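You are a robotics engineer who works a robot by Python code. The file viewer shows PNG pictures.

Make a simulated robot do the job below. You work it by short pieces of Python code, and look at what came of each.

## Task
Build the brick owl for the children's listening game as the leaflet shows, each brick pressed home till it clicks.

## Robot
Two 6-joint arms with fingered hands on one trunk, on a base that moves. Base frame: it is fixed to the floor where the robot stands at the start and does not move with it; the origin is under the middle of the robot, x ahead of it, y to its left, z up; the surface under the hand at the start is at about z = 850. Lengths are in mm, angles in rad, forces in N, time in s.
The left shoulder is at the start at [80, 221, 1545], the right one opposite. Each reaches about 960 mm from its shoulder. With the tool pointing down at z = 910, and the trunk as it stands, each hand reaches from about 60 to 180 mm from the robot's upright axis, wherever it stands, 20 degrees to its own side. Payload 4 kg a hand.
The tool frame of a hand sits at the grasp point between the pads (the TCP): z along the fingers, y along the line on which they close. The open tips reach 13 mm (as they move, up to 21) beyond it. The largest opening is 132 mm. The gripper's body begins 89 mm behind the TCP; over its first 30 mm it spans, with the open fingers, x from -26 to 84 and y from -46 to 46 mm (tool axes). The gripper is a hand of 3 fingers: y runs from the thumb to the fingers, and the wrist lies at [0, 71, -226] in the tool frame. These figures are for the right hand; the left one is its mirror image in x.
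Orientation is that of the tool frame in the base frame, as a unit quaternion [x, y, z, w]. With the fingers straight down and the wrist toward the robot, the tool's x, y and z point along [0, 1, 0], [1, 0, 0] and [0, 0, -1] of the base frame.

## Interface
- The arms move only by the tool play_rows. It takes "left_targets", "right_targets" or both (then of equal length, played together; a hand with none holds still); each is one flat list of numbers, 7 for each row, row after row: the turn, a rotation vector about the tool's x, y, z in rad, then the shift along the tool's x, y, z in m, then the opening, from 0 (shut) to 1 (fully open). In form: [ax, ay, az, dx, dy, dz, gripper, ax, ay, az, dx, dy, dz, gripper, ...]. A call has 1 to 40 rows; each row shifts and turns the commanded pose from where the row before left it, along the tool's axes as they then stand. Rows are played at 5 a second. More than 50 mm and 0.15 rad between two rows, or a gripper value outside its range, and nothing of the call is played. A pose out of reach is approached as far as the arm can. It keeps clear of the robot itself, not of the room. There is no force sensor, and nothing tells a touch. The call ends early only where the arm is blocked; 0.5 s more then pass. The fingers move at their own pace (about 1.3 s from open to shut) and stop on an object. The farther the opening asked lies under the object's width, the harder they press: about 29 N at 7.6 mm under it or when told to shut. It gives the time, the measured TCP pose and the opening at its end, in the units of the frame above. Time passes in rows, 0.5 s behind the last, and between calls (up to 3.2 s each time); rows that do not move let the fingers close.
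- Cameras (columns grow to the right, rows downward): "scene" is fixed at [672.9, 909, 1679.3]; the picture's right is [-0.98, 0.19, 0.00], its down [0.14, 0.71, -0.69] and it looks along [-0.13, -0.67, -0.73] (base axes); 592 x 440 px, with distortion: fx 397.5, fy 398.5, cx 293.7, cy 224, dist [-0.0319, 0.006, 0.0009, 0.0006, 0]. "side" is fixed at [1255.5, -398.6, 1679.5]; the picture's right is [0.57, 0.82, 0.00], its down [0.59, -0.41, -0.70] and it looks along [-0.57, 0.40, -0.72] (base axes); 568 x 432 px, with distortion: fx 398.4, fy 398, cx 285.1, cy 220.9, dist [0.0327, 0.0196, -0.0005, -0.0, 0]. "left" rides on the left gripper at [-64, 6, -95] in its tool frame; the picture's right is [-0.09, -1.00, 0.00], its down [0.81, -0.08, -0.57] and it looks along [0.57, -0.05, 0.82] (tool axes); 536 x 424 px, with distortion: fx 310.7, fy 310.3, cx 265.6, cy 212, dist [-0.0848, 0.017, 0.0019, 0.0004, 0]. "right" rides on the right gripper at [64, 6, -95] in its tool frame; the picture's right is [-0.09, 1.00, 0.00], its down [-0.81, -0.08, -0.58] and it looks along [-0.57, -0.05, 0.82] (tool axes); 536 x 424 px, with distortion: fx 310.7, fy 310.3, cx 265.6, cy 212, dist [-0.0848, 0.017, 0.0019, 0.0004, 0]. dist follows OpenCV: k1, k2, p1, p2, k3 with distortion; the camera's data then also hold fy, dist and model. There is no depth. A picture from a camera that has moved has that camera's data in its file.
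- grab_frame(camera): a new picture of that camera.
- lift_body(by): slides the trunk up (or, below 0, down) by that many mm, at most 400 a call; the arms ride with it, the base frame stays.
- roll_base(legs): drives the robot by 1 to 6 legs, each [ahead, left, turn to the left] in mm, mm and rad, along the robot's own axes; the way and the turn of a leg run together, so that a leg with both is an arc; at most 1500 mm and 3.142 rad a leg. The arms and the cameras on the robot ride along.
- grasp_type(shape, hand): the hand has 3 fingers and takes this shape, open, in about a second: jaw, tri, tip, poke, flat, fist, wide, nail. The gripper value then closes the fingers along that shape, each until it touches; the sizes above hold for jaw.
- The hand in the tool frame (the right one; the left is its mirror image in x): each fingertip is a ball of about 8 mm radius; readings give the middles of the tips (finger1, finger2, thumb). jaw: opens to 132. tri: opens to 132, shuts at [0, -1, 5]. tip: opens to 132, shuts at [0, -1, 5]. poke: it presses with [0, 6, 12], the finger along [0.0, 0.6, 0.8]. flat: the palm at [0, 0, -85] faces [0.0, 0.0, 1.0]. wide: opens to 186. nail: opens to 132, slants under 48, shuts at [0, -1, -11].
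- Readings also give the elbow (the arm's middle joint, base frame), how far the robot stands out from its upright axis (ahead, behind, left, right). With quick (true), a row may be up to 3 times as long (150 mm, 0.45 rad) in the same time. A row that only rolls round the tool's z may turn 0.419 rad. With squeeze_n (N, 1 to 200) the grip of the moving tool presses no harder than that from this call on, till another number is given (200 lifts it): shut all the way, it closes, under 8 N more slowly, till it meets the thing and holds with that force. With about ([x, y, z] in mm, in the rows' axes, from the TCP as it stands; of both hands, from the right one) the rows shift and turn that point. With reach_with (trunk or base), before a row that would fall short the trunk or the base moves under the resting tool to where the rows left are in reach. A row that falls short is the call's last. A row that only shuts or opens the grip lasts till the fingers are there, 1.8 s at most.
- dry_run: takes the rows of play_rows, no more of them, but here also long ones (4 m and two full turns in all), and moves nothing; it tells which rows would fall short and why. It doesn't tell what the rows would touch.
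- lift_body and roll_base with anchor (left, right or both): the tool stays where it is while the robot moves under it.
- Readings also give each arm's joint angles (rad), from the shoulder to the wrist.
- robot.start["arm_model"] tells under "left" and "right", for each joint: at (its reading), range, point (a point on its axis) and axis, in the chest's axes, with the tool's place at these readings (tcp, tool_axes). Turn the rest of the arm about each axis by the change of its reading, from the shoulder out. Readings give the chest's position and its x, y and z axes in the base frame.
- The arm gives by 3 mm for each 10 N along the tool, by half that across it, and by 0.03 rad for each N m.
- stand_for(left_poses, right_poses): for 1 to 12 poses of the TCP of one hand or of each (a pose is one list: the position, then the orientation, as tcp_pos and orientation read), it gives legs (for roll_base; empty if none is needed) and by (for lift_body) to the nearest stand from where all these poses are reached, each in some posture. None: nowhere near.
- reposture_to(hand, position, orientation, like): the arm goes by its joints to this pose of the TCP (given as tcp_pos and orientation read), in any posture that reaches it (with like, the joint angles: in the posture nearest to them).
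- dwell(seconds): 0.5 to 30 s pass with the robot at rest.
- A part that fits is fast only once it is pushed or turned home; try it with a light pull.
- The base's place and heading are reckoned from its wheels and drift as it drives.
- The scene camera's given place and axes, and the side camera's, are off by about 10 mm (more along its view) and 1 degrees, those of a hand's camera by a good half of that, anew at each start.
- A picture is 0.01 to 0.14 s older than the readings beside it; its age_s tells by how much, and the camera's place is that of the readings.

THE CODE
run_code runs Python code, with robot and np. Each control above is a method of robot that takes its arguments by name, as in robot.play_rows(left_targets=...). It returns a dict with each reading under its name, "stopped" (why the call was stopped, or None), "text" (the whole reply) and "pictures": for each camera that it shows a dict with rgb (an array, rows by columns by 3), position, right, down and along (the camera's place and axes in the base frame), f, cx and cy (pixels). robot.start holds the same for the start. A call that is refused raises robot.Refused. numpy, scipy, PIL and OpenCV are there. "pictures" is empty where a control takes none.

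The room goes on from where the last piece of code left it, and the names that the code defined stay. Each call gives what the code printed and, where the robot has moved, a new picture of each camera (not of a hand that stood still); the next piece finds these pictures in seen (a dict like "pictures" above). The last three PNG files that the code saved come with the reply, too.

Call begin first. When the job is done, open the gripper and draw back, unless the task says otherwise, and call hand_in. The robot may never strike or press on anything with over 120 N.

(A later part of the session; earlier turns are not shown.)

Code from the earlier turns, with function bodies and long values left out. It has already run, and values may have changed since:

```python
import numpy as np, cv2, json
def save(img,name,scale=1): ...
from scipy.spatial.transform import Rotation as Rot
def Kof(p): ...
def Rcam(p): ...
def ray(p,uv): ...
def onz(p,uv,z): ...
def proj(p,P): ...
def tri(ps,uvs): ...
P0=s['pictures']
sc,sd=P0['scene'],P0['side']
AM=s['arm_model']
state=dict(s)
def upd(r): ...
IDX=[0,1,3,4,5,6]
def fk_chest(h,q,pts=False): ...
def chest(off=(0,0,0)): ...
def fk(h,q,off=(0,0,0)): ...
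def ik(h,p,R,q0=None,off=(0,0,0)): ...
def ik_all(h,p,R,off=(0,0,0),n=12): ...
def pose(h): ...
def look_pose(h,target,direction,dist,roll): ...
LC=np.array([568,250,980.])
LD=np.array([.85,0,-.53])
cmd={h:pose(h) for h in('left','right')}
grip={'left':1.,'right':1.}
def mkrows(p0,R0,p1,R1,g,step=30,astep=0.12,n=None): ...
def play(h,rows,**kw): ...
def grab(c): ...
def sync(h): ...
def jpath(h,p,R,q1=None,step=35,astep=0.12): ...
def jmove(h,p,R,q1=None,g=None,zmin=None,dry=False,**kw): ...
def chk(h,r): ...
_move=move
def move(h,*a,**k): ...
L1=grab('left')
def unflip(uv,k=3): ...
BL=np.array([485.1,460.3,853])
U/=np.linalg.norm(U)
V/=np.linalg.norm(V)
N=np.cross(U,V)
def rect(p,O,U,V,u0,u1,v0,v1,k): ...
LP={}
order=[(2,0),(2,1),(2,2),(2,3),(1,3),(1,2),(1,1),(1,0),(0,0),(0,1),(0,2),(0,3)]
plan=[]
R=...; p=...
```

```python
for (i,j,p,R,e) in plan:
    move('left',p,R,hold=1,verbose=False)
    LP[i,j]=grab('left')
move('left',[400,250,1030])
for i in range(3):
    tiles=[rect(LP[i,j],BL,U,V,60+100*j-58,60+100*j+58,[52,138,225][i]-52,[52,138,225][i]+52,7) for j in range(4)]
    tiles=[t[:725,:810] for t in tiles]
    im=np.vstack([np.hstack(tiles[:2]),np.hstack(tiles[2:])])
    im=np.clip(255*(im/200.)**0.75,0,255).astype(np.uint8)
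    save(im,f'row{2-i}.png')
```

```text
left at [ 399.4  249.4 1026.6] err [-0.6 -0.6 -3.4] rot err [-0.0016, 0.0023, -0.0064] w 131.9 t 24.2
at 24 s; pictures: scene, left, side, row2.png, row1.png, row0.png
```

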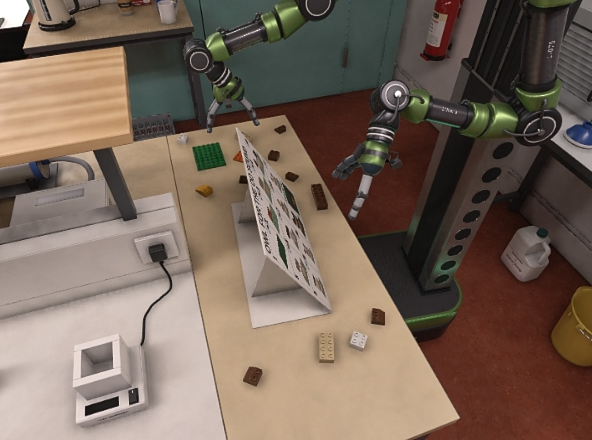

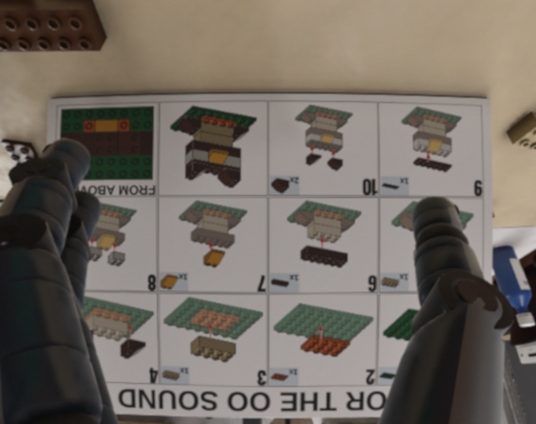

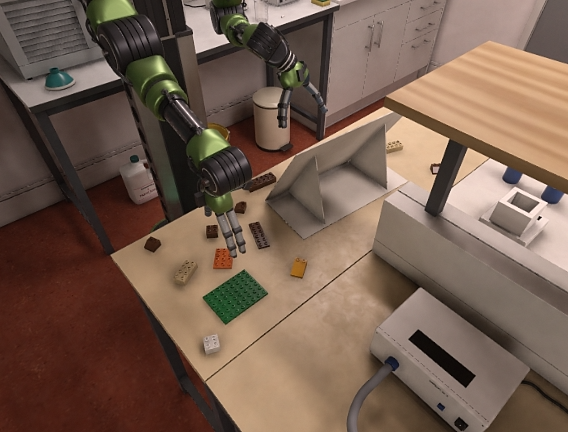

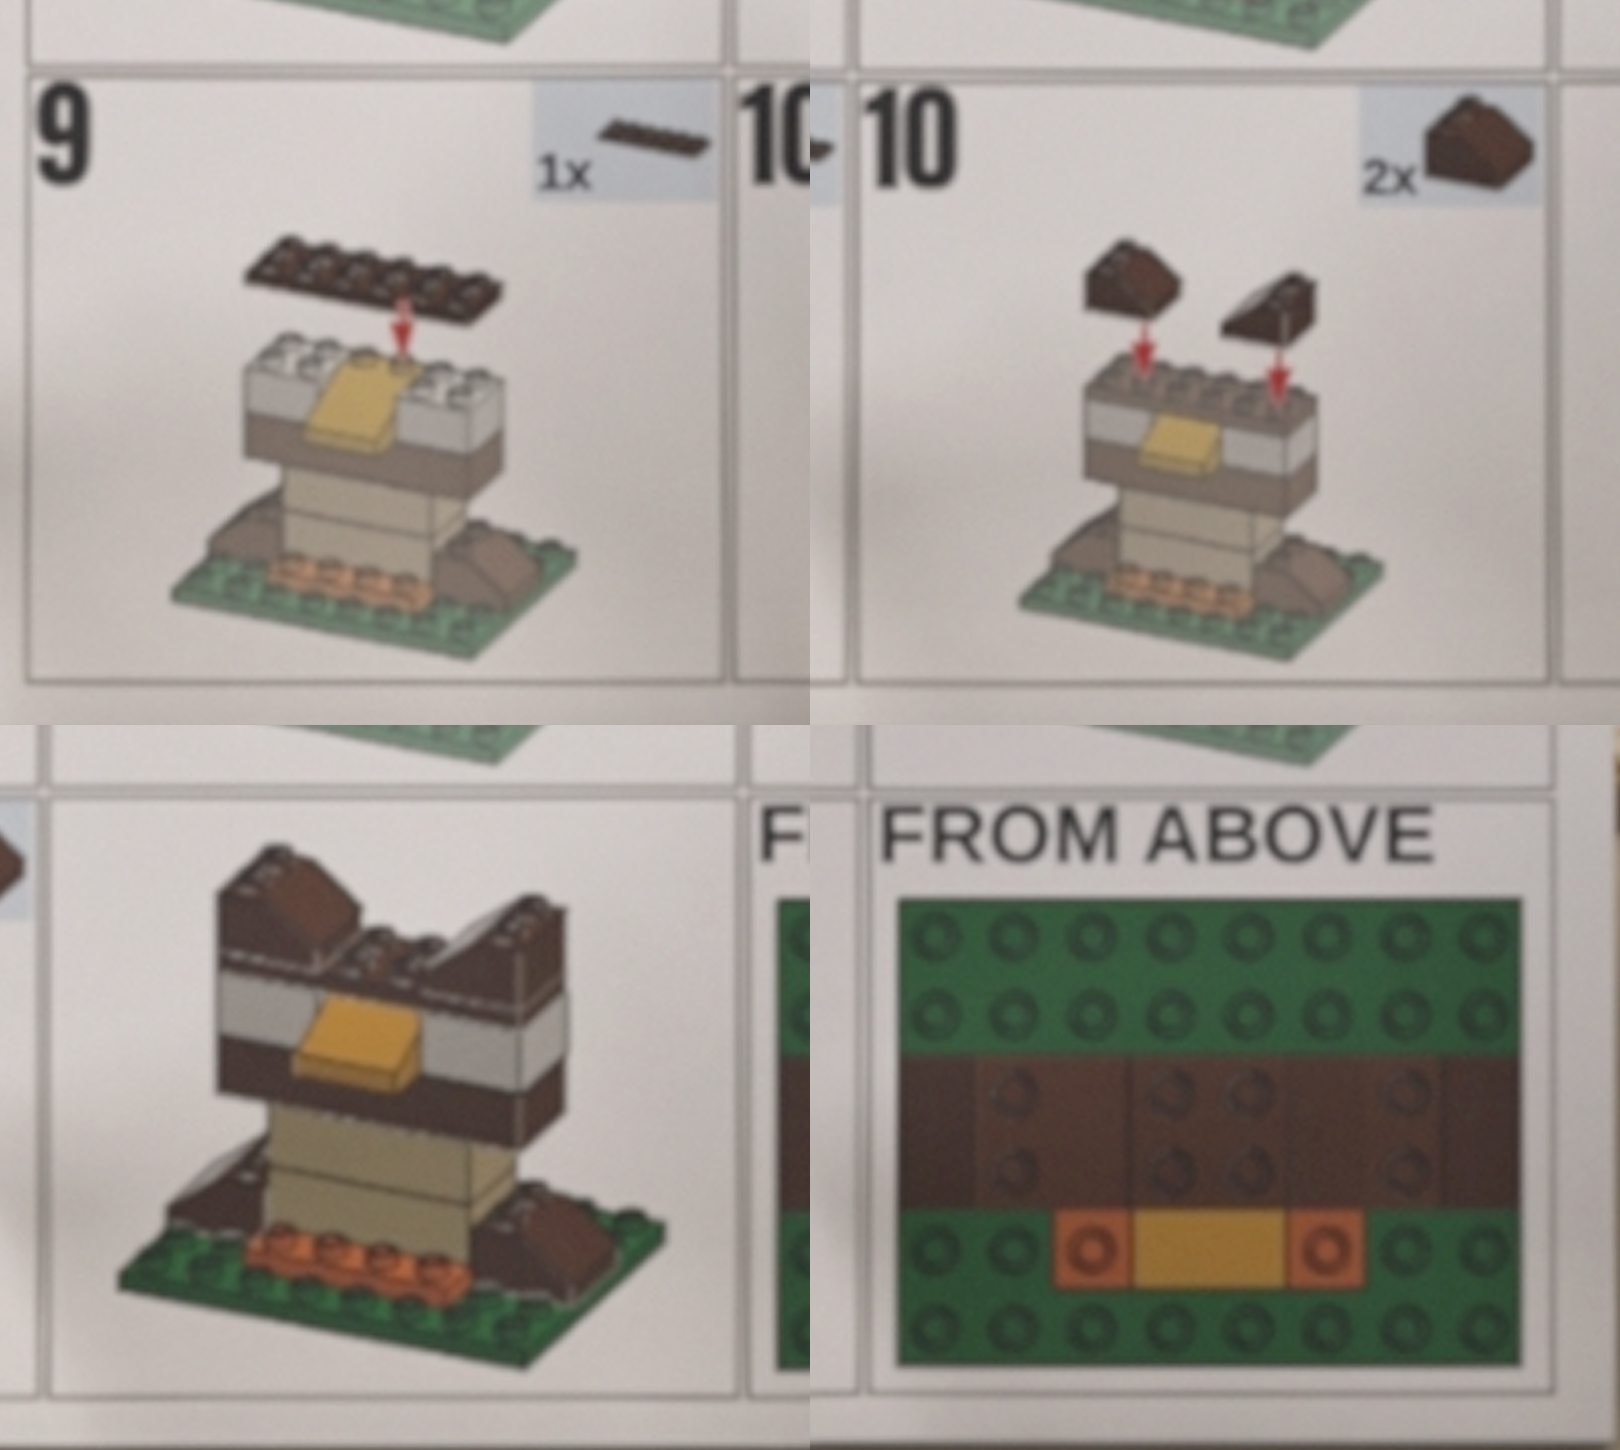

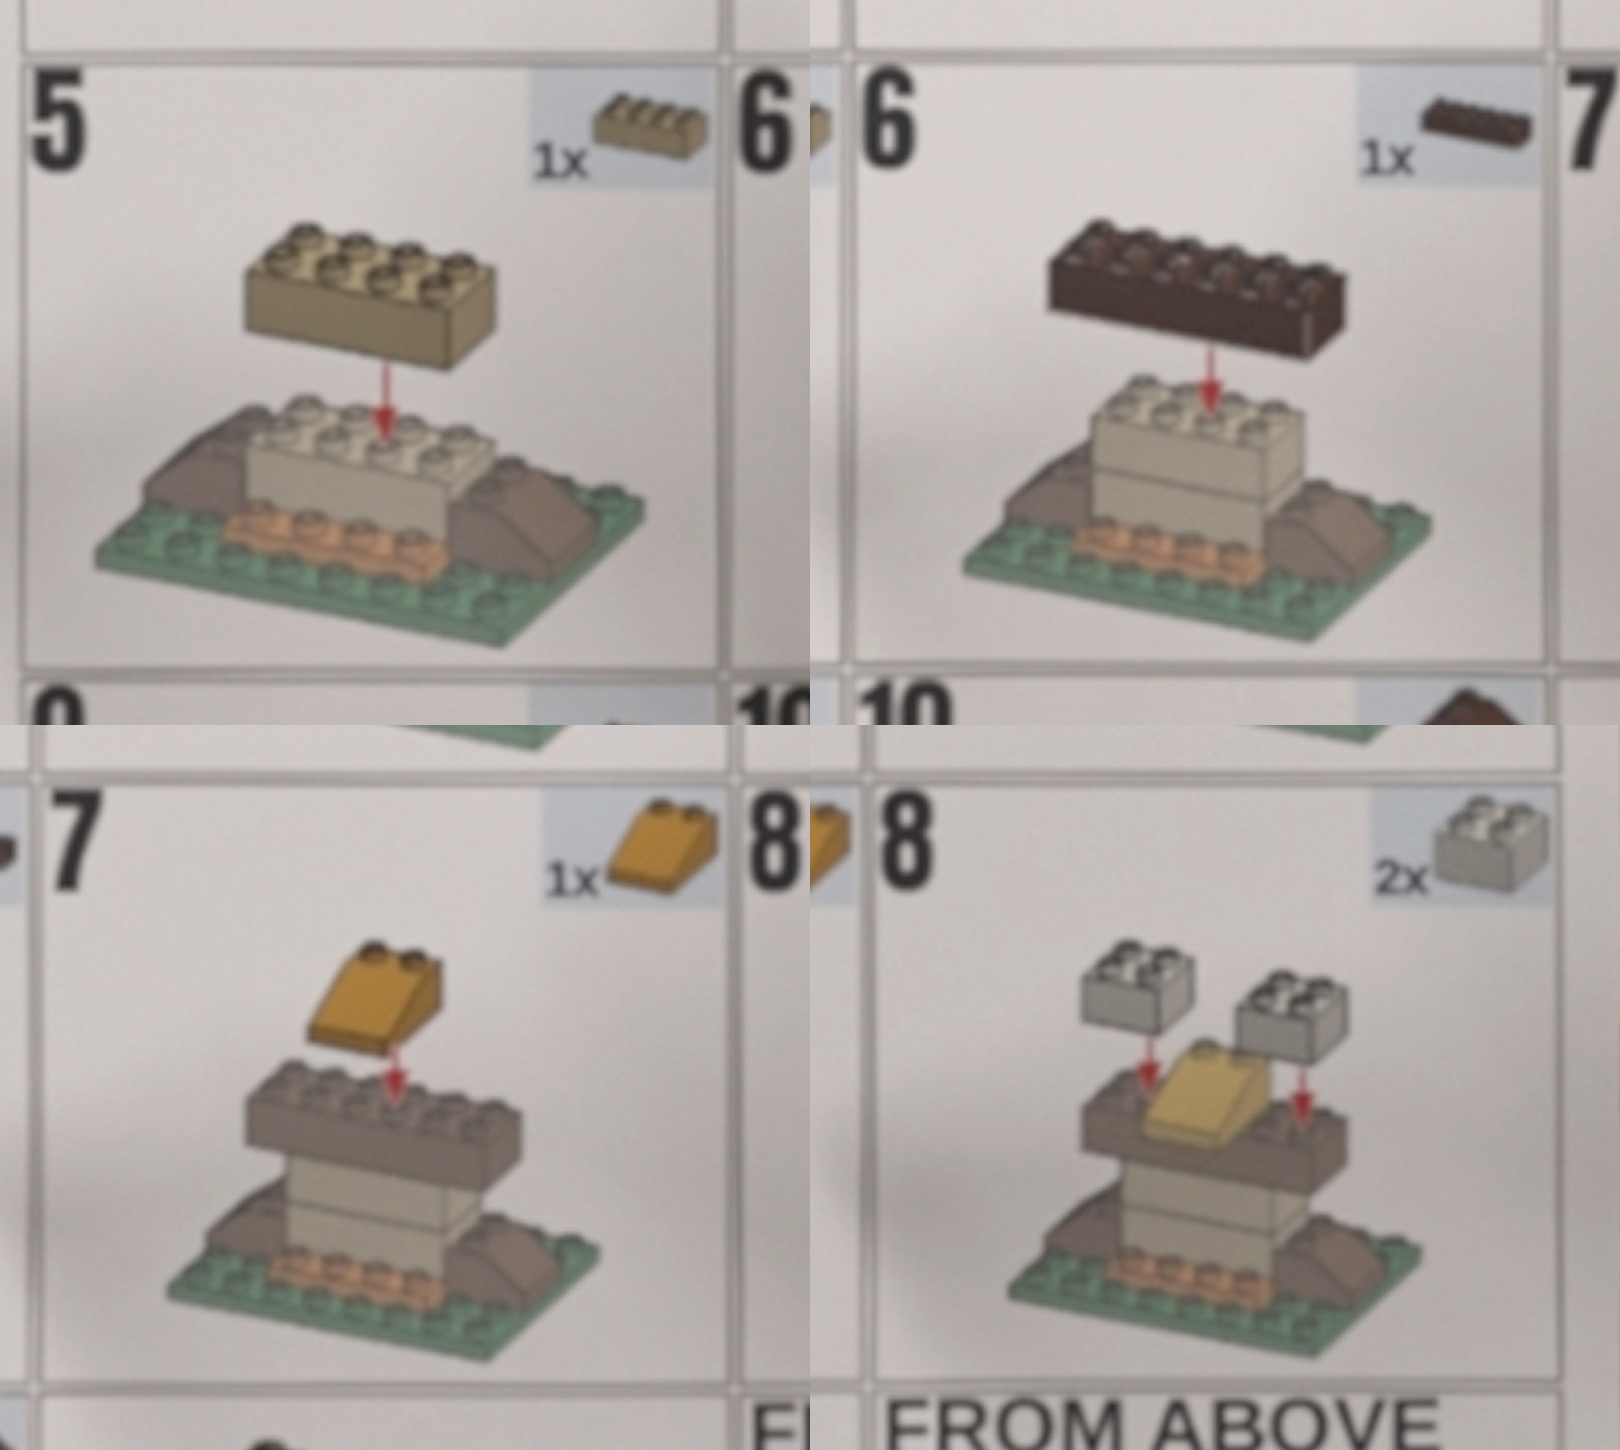

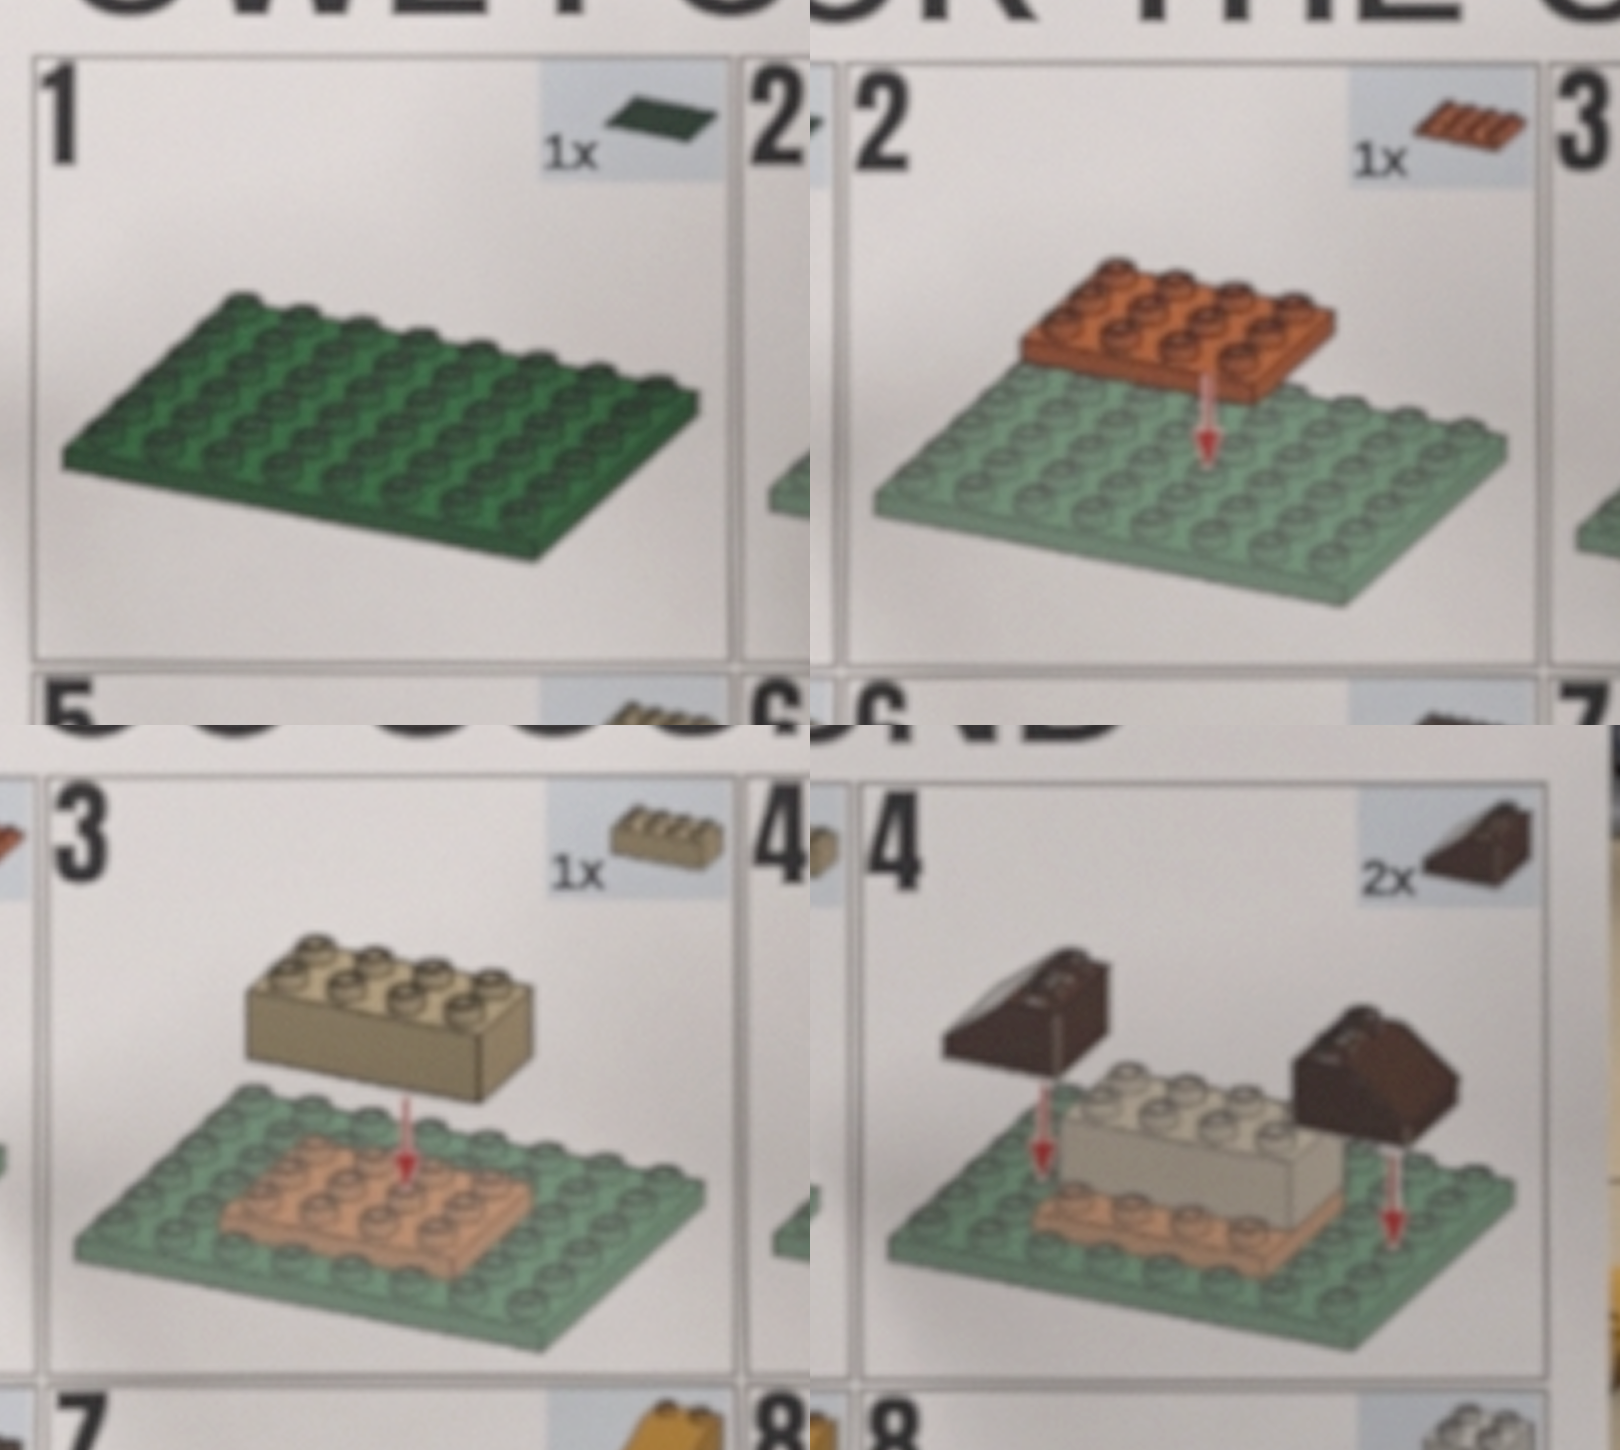

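```python
def Rd(yaw):
    a=np.radians(yaw);c,s_=np.cos(a),np.sin(a)
    return np.array([[-s_,c,0],[c,s_,0],[0,0,-1.]]).T
for n,uv in dict(g1=(309,63),g2=(450,35),g3=(329,212),orange=(226,108),tan=(231,224),b22=(86,105)).items(): print(n,onz(P0['right'],uv,856))
def reach(h,p,yaw,off):
    az=np.arctan2(p[1]-off[1]-(221 if h=='left' else -221),p[0]-off[0]-80)
    y=(np.radians(yaw)-az+np.pi)%(2*np.pi)-np.pi
    sg=1
    best=None
    for q0 in ([az if h=='left' else -az,.3,0,1.2,0,-1.3,-y],[az if h=='left' else -az,.3,0,1.2,0,-1.3,y]):
        q,e=ik(h,np.array(p,float),Rd(yaw),q0,np.array(off))
        if best is None or e<best[1]:best=(q,e)
        if e<.5:break
    return best
import time;t=time.time()
for off in[(0,0,0),(0,0,-100),(0,0,-200),(100,0,-100),(100,0,-200)]:
    print(off)
    for p in[(735,-190,865),(735,-190,1000),(600,-150,865),(450,-280,865),(420,100,865)]:
        print('  ',p,''.join('#' if reach('right',p,y,off)[1]<.5 else '.' for y in range(-180,180,15)))
print(time.time()-t)
```

```text
g1 [[ 676.39 -137.3   856.  ]]
g2 [[ 769.52 -125.79  856.  ]]
g3 [[ 692.09 -261.56  856.  ]]
orange [[ 616.17 -162.54  856.  ]]
tan [[ 603.76 -266.95  856.  ]]
b22 [[ 513.78 -148.78  856.  ]]
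(0, 0, 0)
   (735, -190, 865) ........................
   (735, -190, 1000) .#####.............#####
   (600, -150, 865) #########........#######
   (450, -280, 865) #########.....##########
   (420, 100, 865) ###.####################
(0, 0, -100)
   (735, -190, 865) .####...............####
   (735, -190, 1000) .#######.........#######
   (600, -150, 865) ##########......########
   (450, -280, 865) #######..........#######
   (420, 100, 865) ###.#######.........####
(0, 0, -200)
   (735, -190, 865) .#######..........######
   (735, -190, 1000) .#######.......#..######
   (600, -150, 865) ########..........######
   (450, -280, 865) ######............#####.
   (420, 100, 865) ###.######...........###
(100, 0, -100)
   (735, -190, 865) .#######################
   (735, -190, 1000) .######...........######
   (600, -150, 865) #.#######.........######
   (450, -280, 865) #######..........######.
   (420, 100, 865) ###########..........###
(100, 0, -200)
   (735, -190, 865) .#######..........######
   (735, -190, 1000) .#####.............#####
   (600, -150, 865) #.#####............#####
   (450, -280, 865) #####.............#####.
   (420, 100, 865) ####.#####............##
60.83089590072632
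at 24 s; pictures: none, as the robot has not moved
```

```python
def rod(v): return cv2.Rodrigues(np.array(v,float).reshape(3,1))[0]
def rlog(R): return Rot.from_matrix(R).as_rotvec()
MM={}
for h in AM:
    m=AM[h];T=np.array(m['tool_axes']).T;u,_,vt=np.linalg.svd(T)
    ax=np.array(m['axis'])[IDX];ax/=np.linalg.norm(ax,axis=1)[:,None]
    MM[h]=(ax,np.array(m['point'])[IDX],np.array(m['at'])[IDX],np.array(m['tcp']),u@vt,np.array(m['range'])[IDX])
def fkj(h,x):
    ax,pt,at,tcp,T,rg=MM[h];R=np.eye(3);t=np.zeros(3);A=np.zeros((6,3));P=np.zeros((6,3))
    for i in range(6):
        A[i]=R@ax[i];P[i]=R@pt[i]+t
        Ri=rod(ax[i]*(x[i]-at[i]));t=R@(pt[i]-Ri@pt[i])+t;R=R@Ri
    p=R@tcp+t
    return p,R@T,np.r_[np.cross(A,p-P).T,200*A.T],P
def ik(h,p,R,q0=None,off=(0,0,0),margin=0.02):
    if q0 is None:q0=state[h+'_joint angles']
    c,C=chest(off);pc=C.T@(np.array(p,float)-c);Rc=C.T@R;rg=MM[h][5]
    lo,hi=rg[:,0]+margin,rg[:,1]-margin
    x=np.clip(np.array(q0,float)[IDX],lo,hi)
    for it in range(40):
        pp,RR,J,_=fkj(h,x);e=np.r_[pc-pp,200*rlog(Rc@RR.T)]
        if np.linalg.norm(e)<1e-3:break
        dx=np.linalg.solve(J.T@J+25*np.eye(6),J.T@e);m=np.abs(dx).max()
        if m>.5:dx*=.5/m
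        xn=np.clip(x+dx,lo,hi)
        if np.abs(xn-x).max()<1e-6:break
        x=xn
    q=np.zeros(7);q[IDX]=x
    return q,np.linalg.norm(e)
def ikdown(h,p,R,off=(0,0,0)):
    c,C=chest(off);sh=c+C@np.array([76,221 if h=='left' else -221,0]);d=C.T@(np.array(p)-sh);az=np.arctan2(d[1],d[0])
    yv=C.T@R[:,1];y=(np.arctan2(yv[1],yv[0])-az+np.pi)%(2*np.pi)-np.pi
    best=None
    for j7 in (-y,y):
        q,e=ik(h,p,R,[az if h=='left' else -az,.3,0,1.2,0,-1.3,j7],off)
        if best is None or e<best[1]:best=(q,e)
        if e<.5:break
    return best
t=time.time()
print('    yaw              '+''.join('%-6d'%y for y in range(-180,180,60)))
for off in[(50,170,0),(50,170,-80),(30,200,-100)]:
    print(off)
    for h,p in[('right',(730,-195,865)),('right',(730,-195,1030)),('right',(820,-300,865)),('right',(600,-150,865)),('right',(460,-290,865)),('right',(420,90,865)),('right',(420,250,865)),('left',(420,250,865)),('left',(690,560,865)),('left',(450,520,865))]:
        print('%-21s'%(h[0]+str(p)),''.join('#' if ikdown(h,p,Rd(y),off)[1]<.5 else '.' for y in range(-180,180,10)))
print(time.time()-t)
print('floor',onz(sc,[(510,275),(555,350),(460,310),(420,342),(445,330),(355,245),(480,215),(592,290)],0))
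print('floor side',onz(sd,[(272,150),(140,203),(108,250),(185,388)],0))
```

```text
    yaw              -180  -120  -60   0     60    120   
(50, 170, 0)
r(730, -195, 865)     ###.............................###.
r(730, -195, 1030)    ############...........###########..
r(820, -300, 865)     ....................................
r(600, -150, 865)     ###################################.
r(460, -290, 865)     ############......##############.###
r(420, 90, 865)       ###.############..........##########
r(420, 250, 865)      #####.##############......##########
l(420, 250, 865)      ###########..........############.##
l(690, 560, 865)      ##.######.......................####
l(450, 520, 865)      ##.#############.........###########
(50, 170, -80)
r(730, -195, 865)     ########...................########.
r(730, -195, 1030)    ##########..............##########..
r(820, -300, 865)     ....................................
r(600, -150, 865)     ############...........############.
r(460, -290, 865)     ########..............##########..##
r(420, 90, 865)       ###.##########..............########
r(420, 250, 865)      ####..###########.............######
l(420, 250, 865)      #########..............##########.##
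l(690, 560, 865)      ##.###########.............#########
l(450, 520, 865)      ##.###########..............########
(30, 200, -100)
r(730, -195, 865)     ######......................######..
r(730, -195, 1030)    ###########..........#.###########..
r(820, -300, 865)     ....................................
r(600, -150, 865)     ###########............###########..
r(460, -290, 865)     ########..............##########.###
r(420, 90, 865)       ##.##########...............########
r(420, 250, 865)      ####.###########..............######
l(420, 250, 865)      ########...............##########.##
l(690, 560, 865)      #.###########.............##########
l(450, 520, 865)      #..##########...............########
26.191630125045776
floor [[ -662.94   -79.2      0.  ]
 [ -637.15   339.24     0.  ]
 [ -307.09    64.11     0.  ]
 [  -49.55   183.97     0.  ]
 [ -188.4    149.64     0.  ]
 [   75.28  -427.37     0.  ]
 [ -727.7   -513.41     0.  ]
 [-1028.28    86.63     0.  ]]
floor side [[-715.51  871.86    0.  ]
 [-721.09  -96.79    0.  ]
 [-458.42 -376.2     0.  ]
 [ 470.5  -355.2     0.  ]]
at 24 s; pictures: none, as the robot has not moved
```

```python
sync('right')
pt=np.array([540,-330,1060.]);Rt=Rd(200)
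q1,e=ikdown('right',pt,Rt);print(q1,e)
W=jmove('right',pt,Rt,q1=q1,dry=True)
for w in W[::2]: print(w[0],w[1][:,2])
```

```text
[ 0.33  0.14  0.    1.86  0.42 -1.43  2.53] 7.264751225420009e-05
path n 26 min [ 540.   -346.02  977.21] max [ 670.6 -162.4 1060. ] q1 [ 0.33  0.14  0.    1.86  0.42 -1.43  2.53]
[ 643.2 -162.4  984.9] [-0. -0. -1.]
[ 658.46 -191.14  979.18] [ 0.08 -0.09 -0.99]
[ 667.64 -220.1   977.21] [ 0.14 -0.18 -0.97]
[ 670.6  -248.15  978.14] [ 0.16 -0.27 -0.95]
[ 667.62 -274.16  981.19] [ 0.16 -0.34 -0.93]
[ 659.35 -297.1   985.69] [ 0.13 -0.4  -0.91]
[ 646.78 -316.15  991.2 ] [ 0.09 -0.43 -0.9 ]
[ 631.08 -330.7   997.5 ] [ 0.04 -0.43 -0.9 ]
[ 613.53 -340.43 1004.63] [-0.01 -0.4  -0.92]
[ 595.36 -345.32 1012.91] [-0.05 -0.35 -0.94]
[ 577.65 -345.62 1022.88] [-0.07 -0.27 -0.96]
[ 561.23 -341.84 1035.24] [-0.06 -0.17 -0.98]
[ 546.6  -334.64 1050.78] [-0.03 -0.06 -1.  ]
at 24 s; pictures: none, as the robot has not moved
```

```python
r=jmove('right',pt,Rt,q1=q1,zmin=970)
sync('left')
pl=np.array([330,330,1060.]);ql,e=ikdown('left',pl,Rd(130));print(ql,e)
W=jmove('left',pl,Rd(130),q1=ql,dry=True)
```

```text
right at [ 536.  -330.9 1062.6] err [-4.  -0.9  2.6] rot err [-0.0021, 0.0039, 0.0019] t 30.4
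[ 0.67 -0.27  0.    2.28  0.74 -1.89  1.89] 5.433368115193324e-05
path n 38 min [ 330.   247.  1026.6] max [ 450.72  366.27 1063.1 ] q1 [ 0.67 -0.27  0.    2.28  0.74 -1.89  1.89]
at 30 s; pictures: scene, right, side
```

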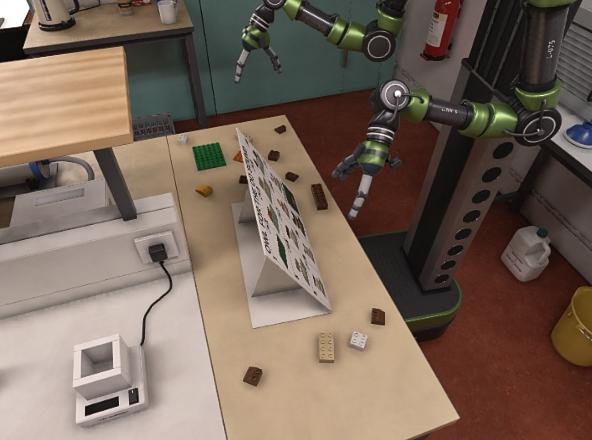

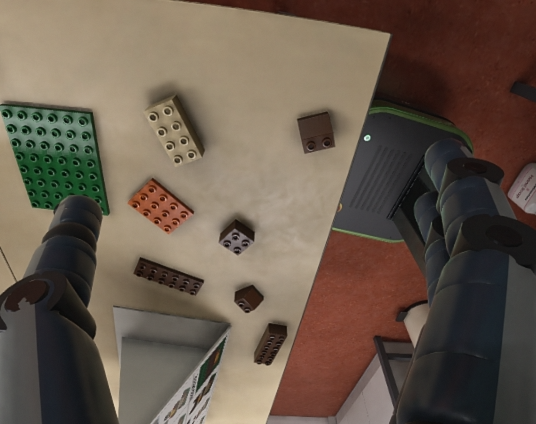

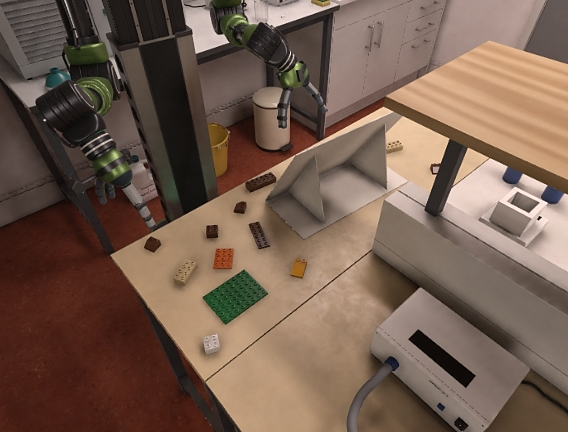

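```python
p,R=pose('left')
r=jmove('left',np.array([340,260,1090.]),R)
r=upd(robot.roll_base(legs=[[80,160,0]]));print(r['text'])
```

```text
path n 4 min [ 340.   248.9 1026.6] max [ 399.6  260.  1090. ] q1 [-0.19 -0.56  0.    2.49 -0.78 -1.59 -1.45]
left at [ 342.7  260.2 1092.5] err [2.7 0.2 2.5] rot err [0.0, 0.0, 0.0] t 31.5
time_s: 33.9
left_tcp_pos: [419.3, 417.7, 1091.9]
left_orientation: [0.976, -0.037, 0.214, -0.011]
left_gripper_width: 131.9
left_shape: jaw
left_fingertips: [[-12.3, 73.1, 5.3], [12.5, 73.9, 5.0], [0.4, -74.8, 4.2]]
left_joint angles: [-0.192, -0.562, 0.0, 2.501, -0.778, -1.593, -1.457]
left_elbow: [-9.0, 412.0, 1206.8]
right_tcp_pos: [613.0, -172.3, 1061.4]
right_orientation: [0.817, -0.576, 0.0, -0.001]
right_gripper_width: 131.9
right_shape: jaw
right_fingertips: [[12.1, 73.9, 4.7], [-11.9, 74.3, 5.3], [-0.4, -75.4, 4.1]]
right_joint angles: [0.332, 0.127, 0.0, 1.88, 0.417, -1.44, 2.536]
right_elbow: [238.0, -90.0, 1176.5]
trunk travel left (down, up): [-797.0, 43.0]
robot x, y, heading: [76.6, 158.9, 0.002]
stands out: [621.0, 290.0, 347.0, 421.0]
chest position: [77.7, 155.6, 1544.3]
chest axes: [[1.0, 0.0009, -0.0007], [-0.0009, 1.0, 0.0009], [0.0007, -0.0009, 1.0]]
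at 34 s; pictures: scene, right, left, side
```

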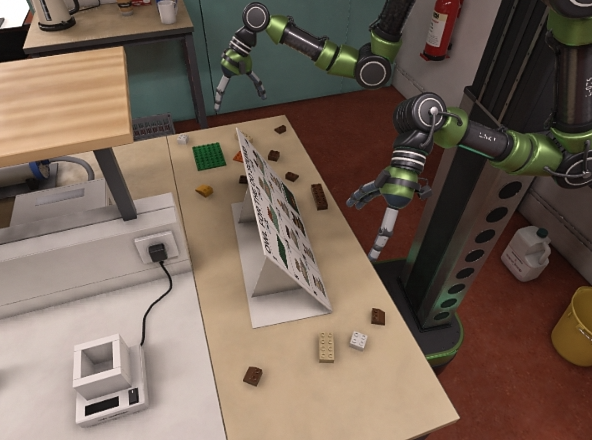

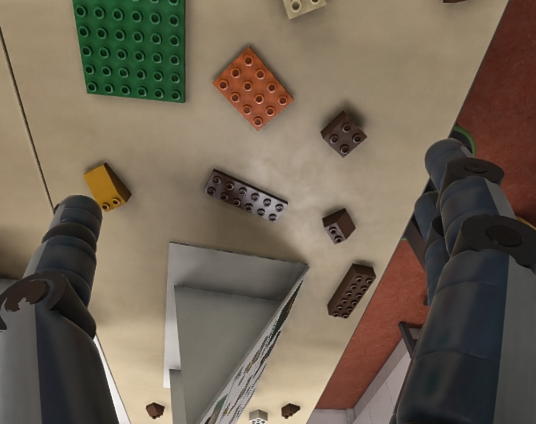

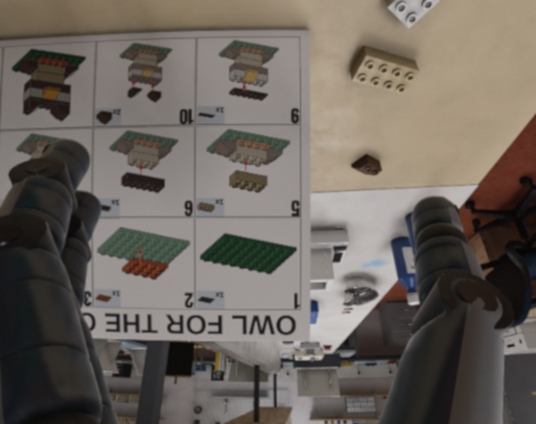

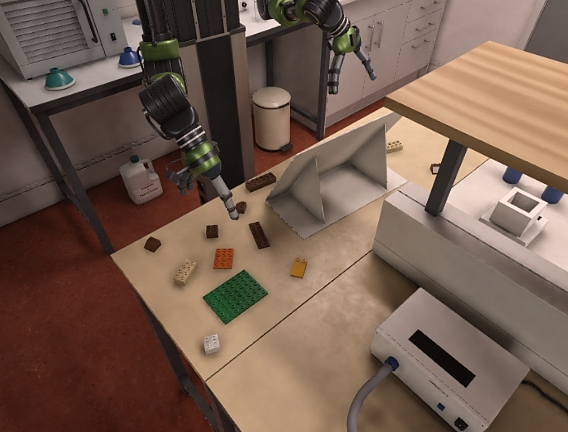

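```python
r=upd(robot.lift_body(by=-80));sync('left');sync('right');print(pose('left')[0],pose('right')[0],state['chest position'])
FT={}
def setg(h,g,n=1,**kw):
    grip[h]=g
    r=play(h,[[0]*6+[g]]*n,**kw);return r
for shape in['jaw','tri','tip','nail']:
    r=upd(robot.grasp_type(shape=shape,hand='right'))
    for w in[64,48,32,0]:
        r=setg('right',w/132)
        print(shape,w,state['right_gripper_width'],state['right_fingertips'],state['right_tcp_pos'],state['time_s'])
        FT[shape,w]=r['pictures']['right']
    setg('right',1)
r=upd(robot.grasp_type(shape='jaw',hand='right'))
save(np.vstack([np.hstack([FT[sh,w]['rgb'] for w in(48,32,0)]) for sh in['jaw','tri','tip','nail']]),'a.png')
```

```text
[ 420.3  418.3 1012.9] [ 614.4 -173.1  981.8] [79.7, 157.4, 1464.0]
jaw 64 63.2 [[12.1, 40.5, 4.8], [-12.2, 39.6, 4.7], [0.2, -41.2, 4.0]] [614.2, -172.3, 981.3] 38.2
Traceback (most recent call last):
  File "code14", line 12, in <module>
    FT[shape,w]=r['pictures']['right']
                ~~~~~~~~~~~~~^^^^^^^^^
KeyError: 'right'
at 38 s; pictures: scene, right, left, side
```

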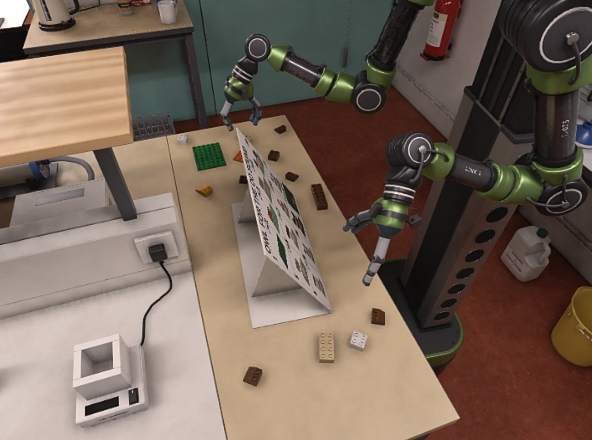

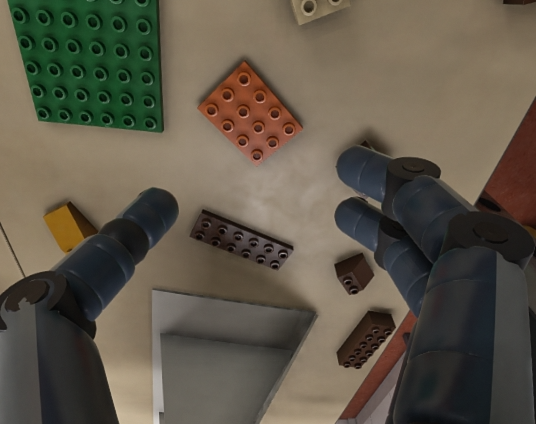

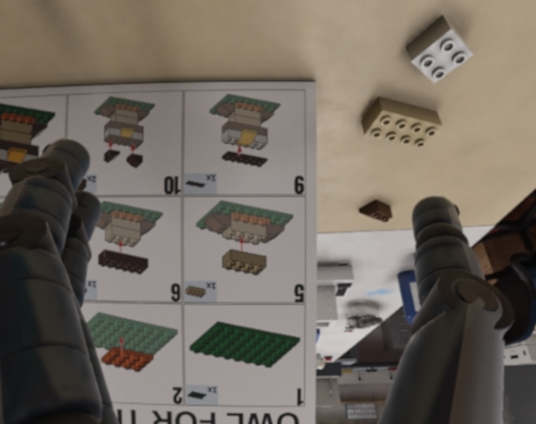

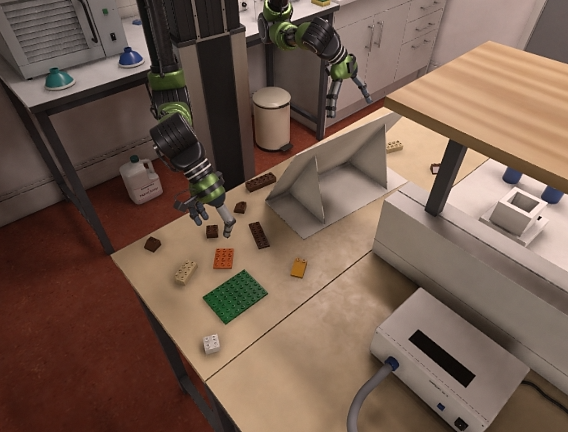

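```python
for shape in['jaw','tri','tip','nail']:
    r=upd(robot.grasp_type(shape=shape,hand='right'))
    for w in[48,32,0]:
        r=setg('right',w/132)
        print(shape,w,state['right_gripper_width'],state['right_fingertips'],state['right_tcp_pos'],state['time_s'])
        FT[shape,w]=grab('right')
    setg('right',1)
r=upd(robot.grasp_type(shape='jaw',hand='right'))
save(np.vstack([np.hstack([FT[sh,w]['rgb'][100:] for w in(48,32,0)]) for sh in['jaw','tri','tip','nail']]),'a.png')
```

```text
jaw 48 48.2 [[11.9, 31.6, 5.1], [-11.5, 31.6, 5.0], [0.6, -33.1, 5.0]] [614.2, -172.3, 981.3] 41.2
jaw 32 31.3 [[11.8, 23.4, 5.5], [-12.3, 22.6, 4.8], [-0.1, -24.0, 4.2]] [614.2, -172.3, 981.3] 42.5
jaw 0 0.1 [[11.4, 1.0, 2.9], [-12.0, 1.0, 2.7], [-0.3, 0.9, -0.7]] [614.2, -172.3, 981.3] 44.4
tri 48 46.0 [[12.1, 31.1, 5.2], [-12.4, 31.0, 5.3], [0.4, -31.5, 3.5]] [614.2, -172.3, 981.3] 48.1
tri 32 29.6 [[12.5, 22.1, 5.0], [-11.6, 21.4, 5.1], [-0.1, -22.3, 4.5]] [614.2, -172.3, 981.3] 49.2
tri 0 0.2 [[12.3, 0.0, 3.0], [-12.2, -0.2, 3.2], [-0.3, -0.9, 0.5]] [614.2, -172.3, 981.3] 50.9
tip 48 47.3 [[11.9, 30.9, 5.1], [-12.0, 30.7, 4.5], [-0.4, -31.3, 4.2]] [614.2, -172.3, 981.3] 54.8
tip 32 29.8 [[11.8, 22.1, 5.6], [-11.9, 21.7, 5.4], [0.1, -22.0, 3.5]] [614.2, -172.3, 981.3] 55.9
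tip 0 0.1 [[12.4, 1.3, 3.1], [-11.5, 0.8, 3.4], [0.3, -2.8, 0.9]] [614.2, -172.3, 981.3] 57.5
nail 48 49.0 [[11.7, 31.5, -10.0], [-12.4, 32.0, -10.5], [0.2, -32.9, -11.6]] [614.2, -172.3, 981.3] 61.5
nail 32 31.6 [[11.6, 24.6, -10.5], [-12.5, 23.9, -11.0], [0.2, -25.1, -11.6]] [614.2, -172.3, 981.3] 62.8
nail 0 0.0 [[11.9, 2.7, -13.5], [-12.7, 2.0, -12.8], [0.1, 0.1, -16.0]] [614.2, -172.3, 981.3] 64.6
at 67 s; pictures: scene, right, side, a.png
```

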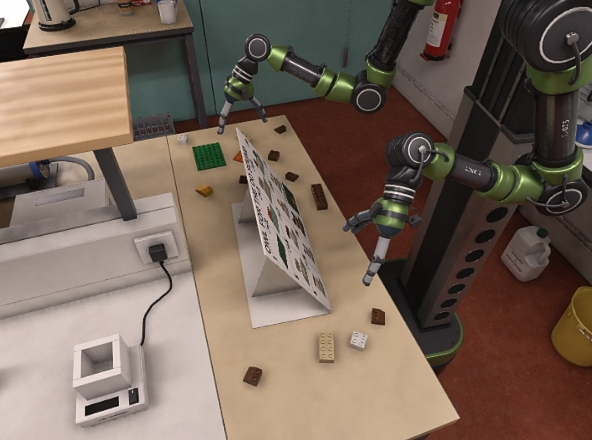

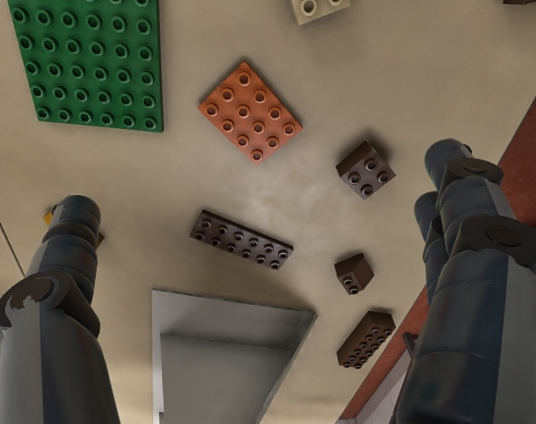

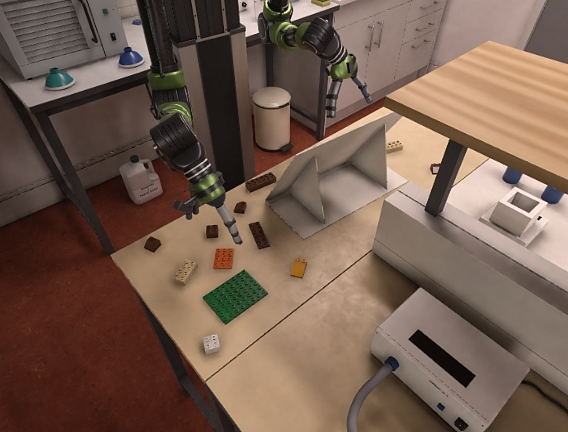

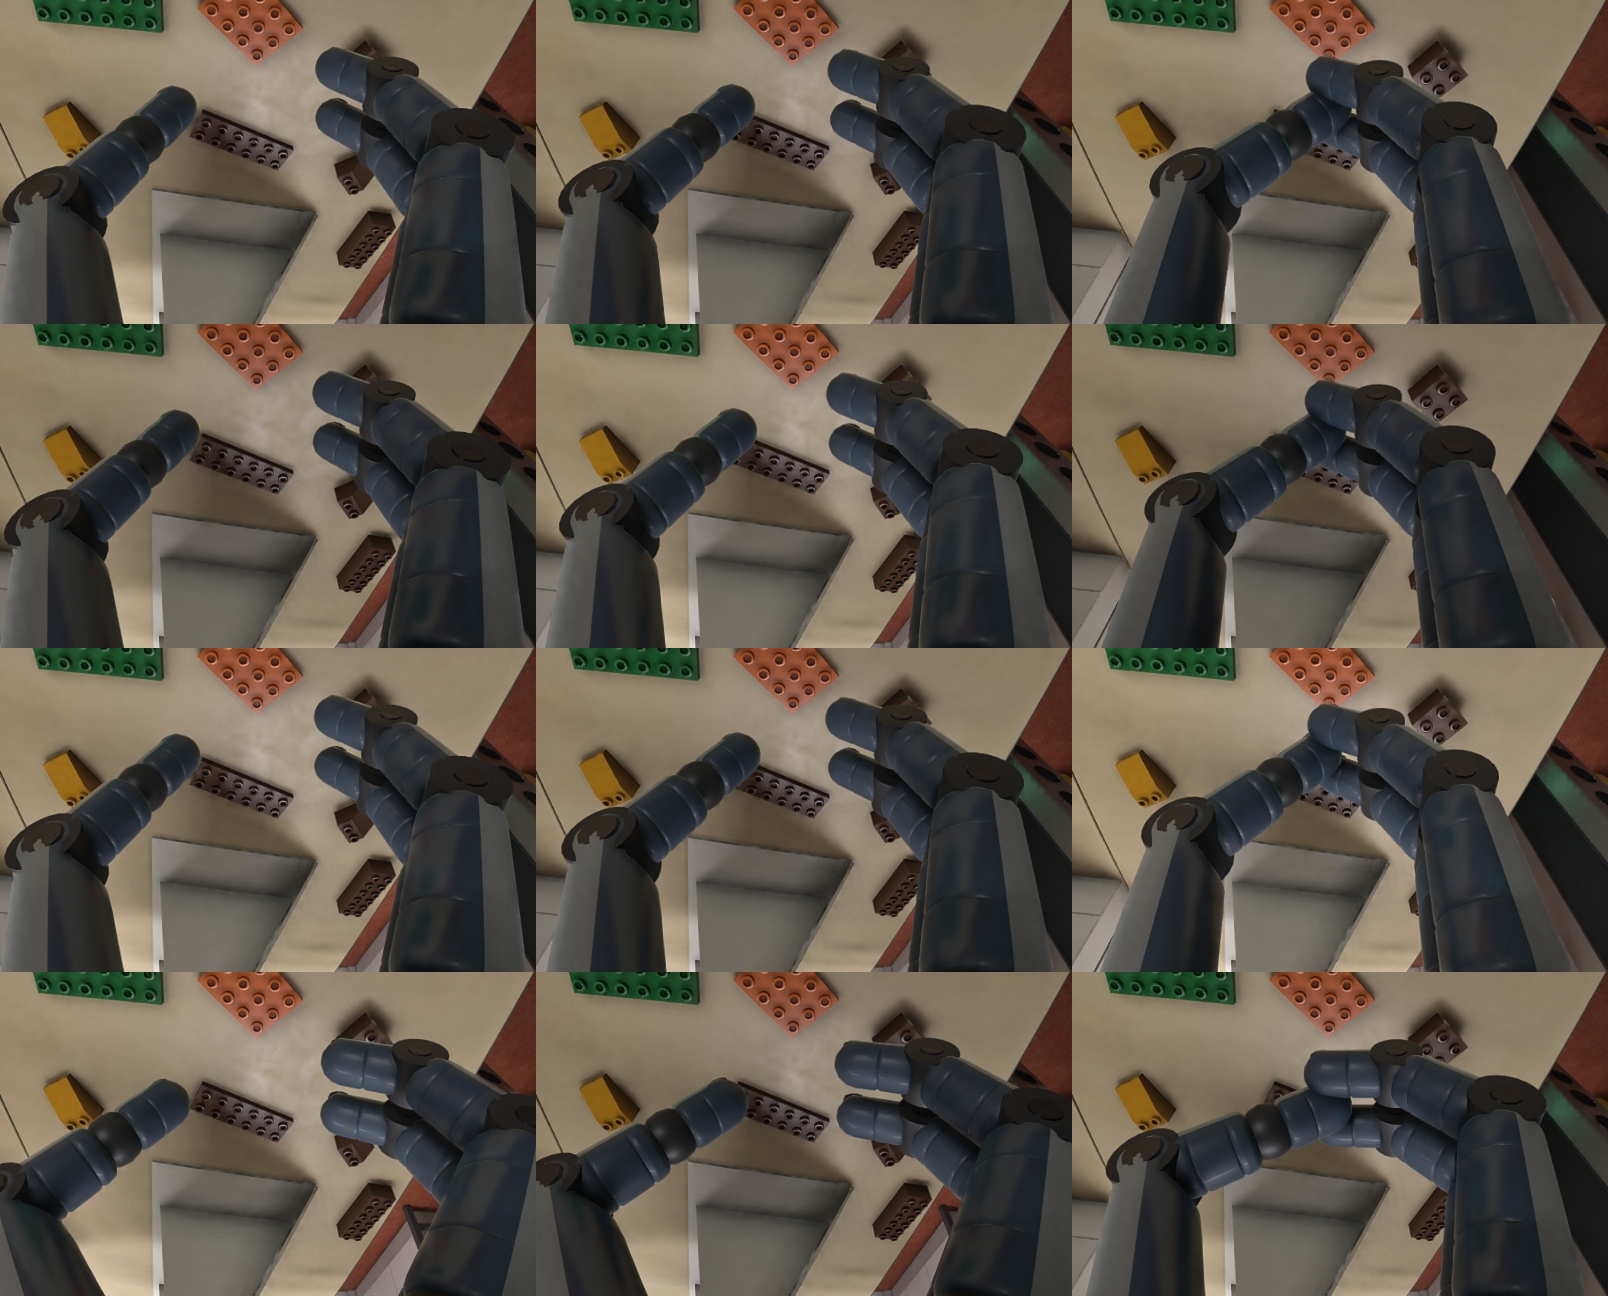

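```python
grip['right']=1.
def feas(h,p,R,n=8):
    p0,R0=cmd[h];q=np.array(state[h+'_joint angles']);rv=rlog(R0.T@R)
    n=max(n,int(np.linalg.norm(rv)/.15))
    for t in np.linspace(0,1,n+1)[1:]:
        q,e=ik(h,p0+(np.array(p)-p0)*t,R0@rod(rv*t),q,margin=0.015)
        if e>.5: return False
    return True
def go(h,p=None,R=None,**k):
    p=cmd[h][0] if p is None else np.array(p,float);R=cmd[h][1] if R is None else R
    assert feas(h,p,R),'straight path infeasible'
    return move(h,p,R,**k)
def shot(h):
    p=grab(h);p=dict(p);p['tcp']=np.array(state[h+'_tcp_pos']);p['q']=np.array(state[h+'_joint angles']);p['cmd']=cmd[h];p['hand']=h
    p['Rt']=Rot.from_quat(state[h+'_orientation']).as_matrix();p['tips']=np.array(state[h+'_fingertips']);p['w']=state[h+'_gripper_width']
    return p
go('right',[725,-195,950],Rd(187),hold=2)
A=shot('right');go('right',[725,-195,900],hold=2);B=shot('right')
save(B['rgb'],'a.png',3)
print(state['right_joint angles'])
```

```text
right at [ 723.  -194.4  948.2] err [-2.   0.6 -1.8] rot err [-0.0015, 0.0013, -0.0033] w 132.1 t 68.3
right at [ 724.9 -193.2  899.2] err [-0.1  1.8 -0.8] rot err [-0.0015, 0.0013, -0.0033] w 132.1 t 70.0
[0.272, 0.37, 0.0, 1.3, 0.29, -1.031, 2.683]
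at 70 s; pictures: scene, right, side, a.png
```

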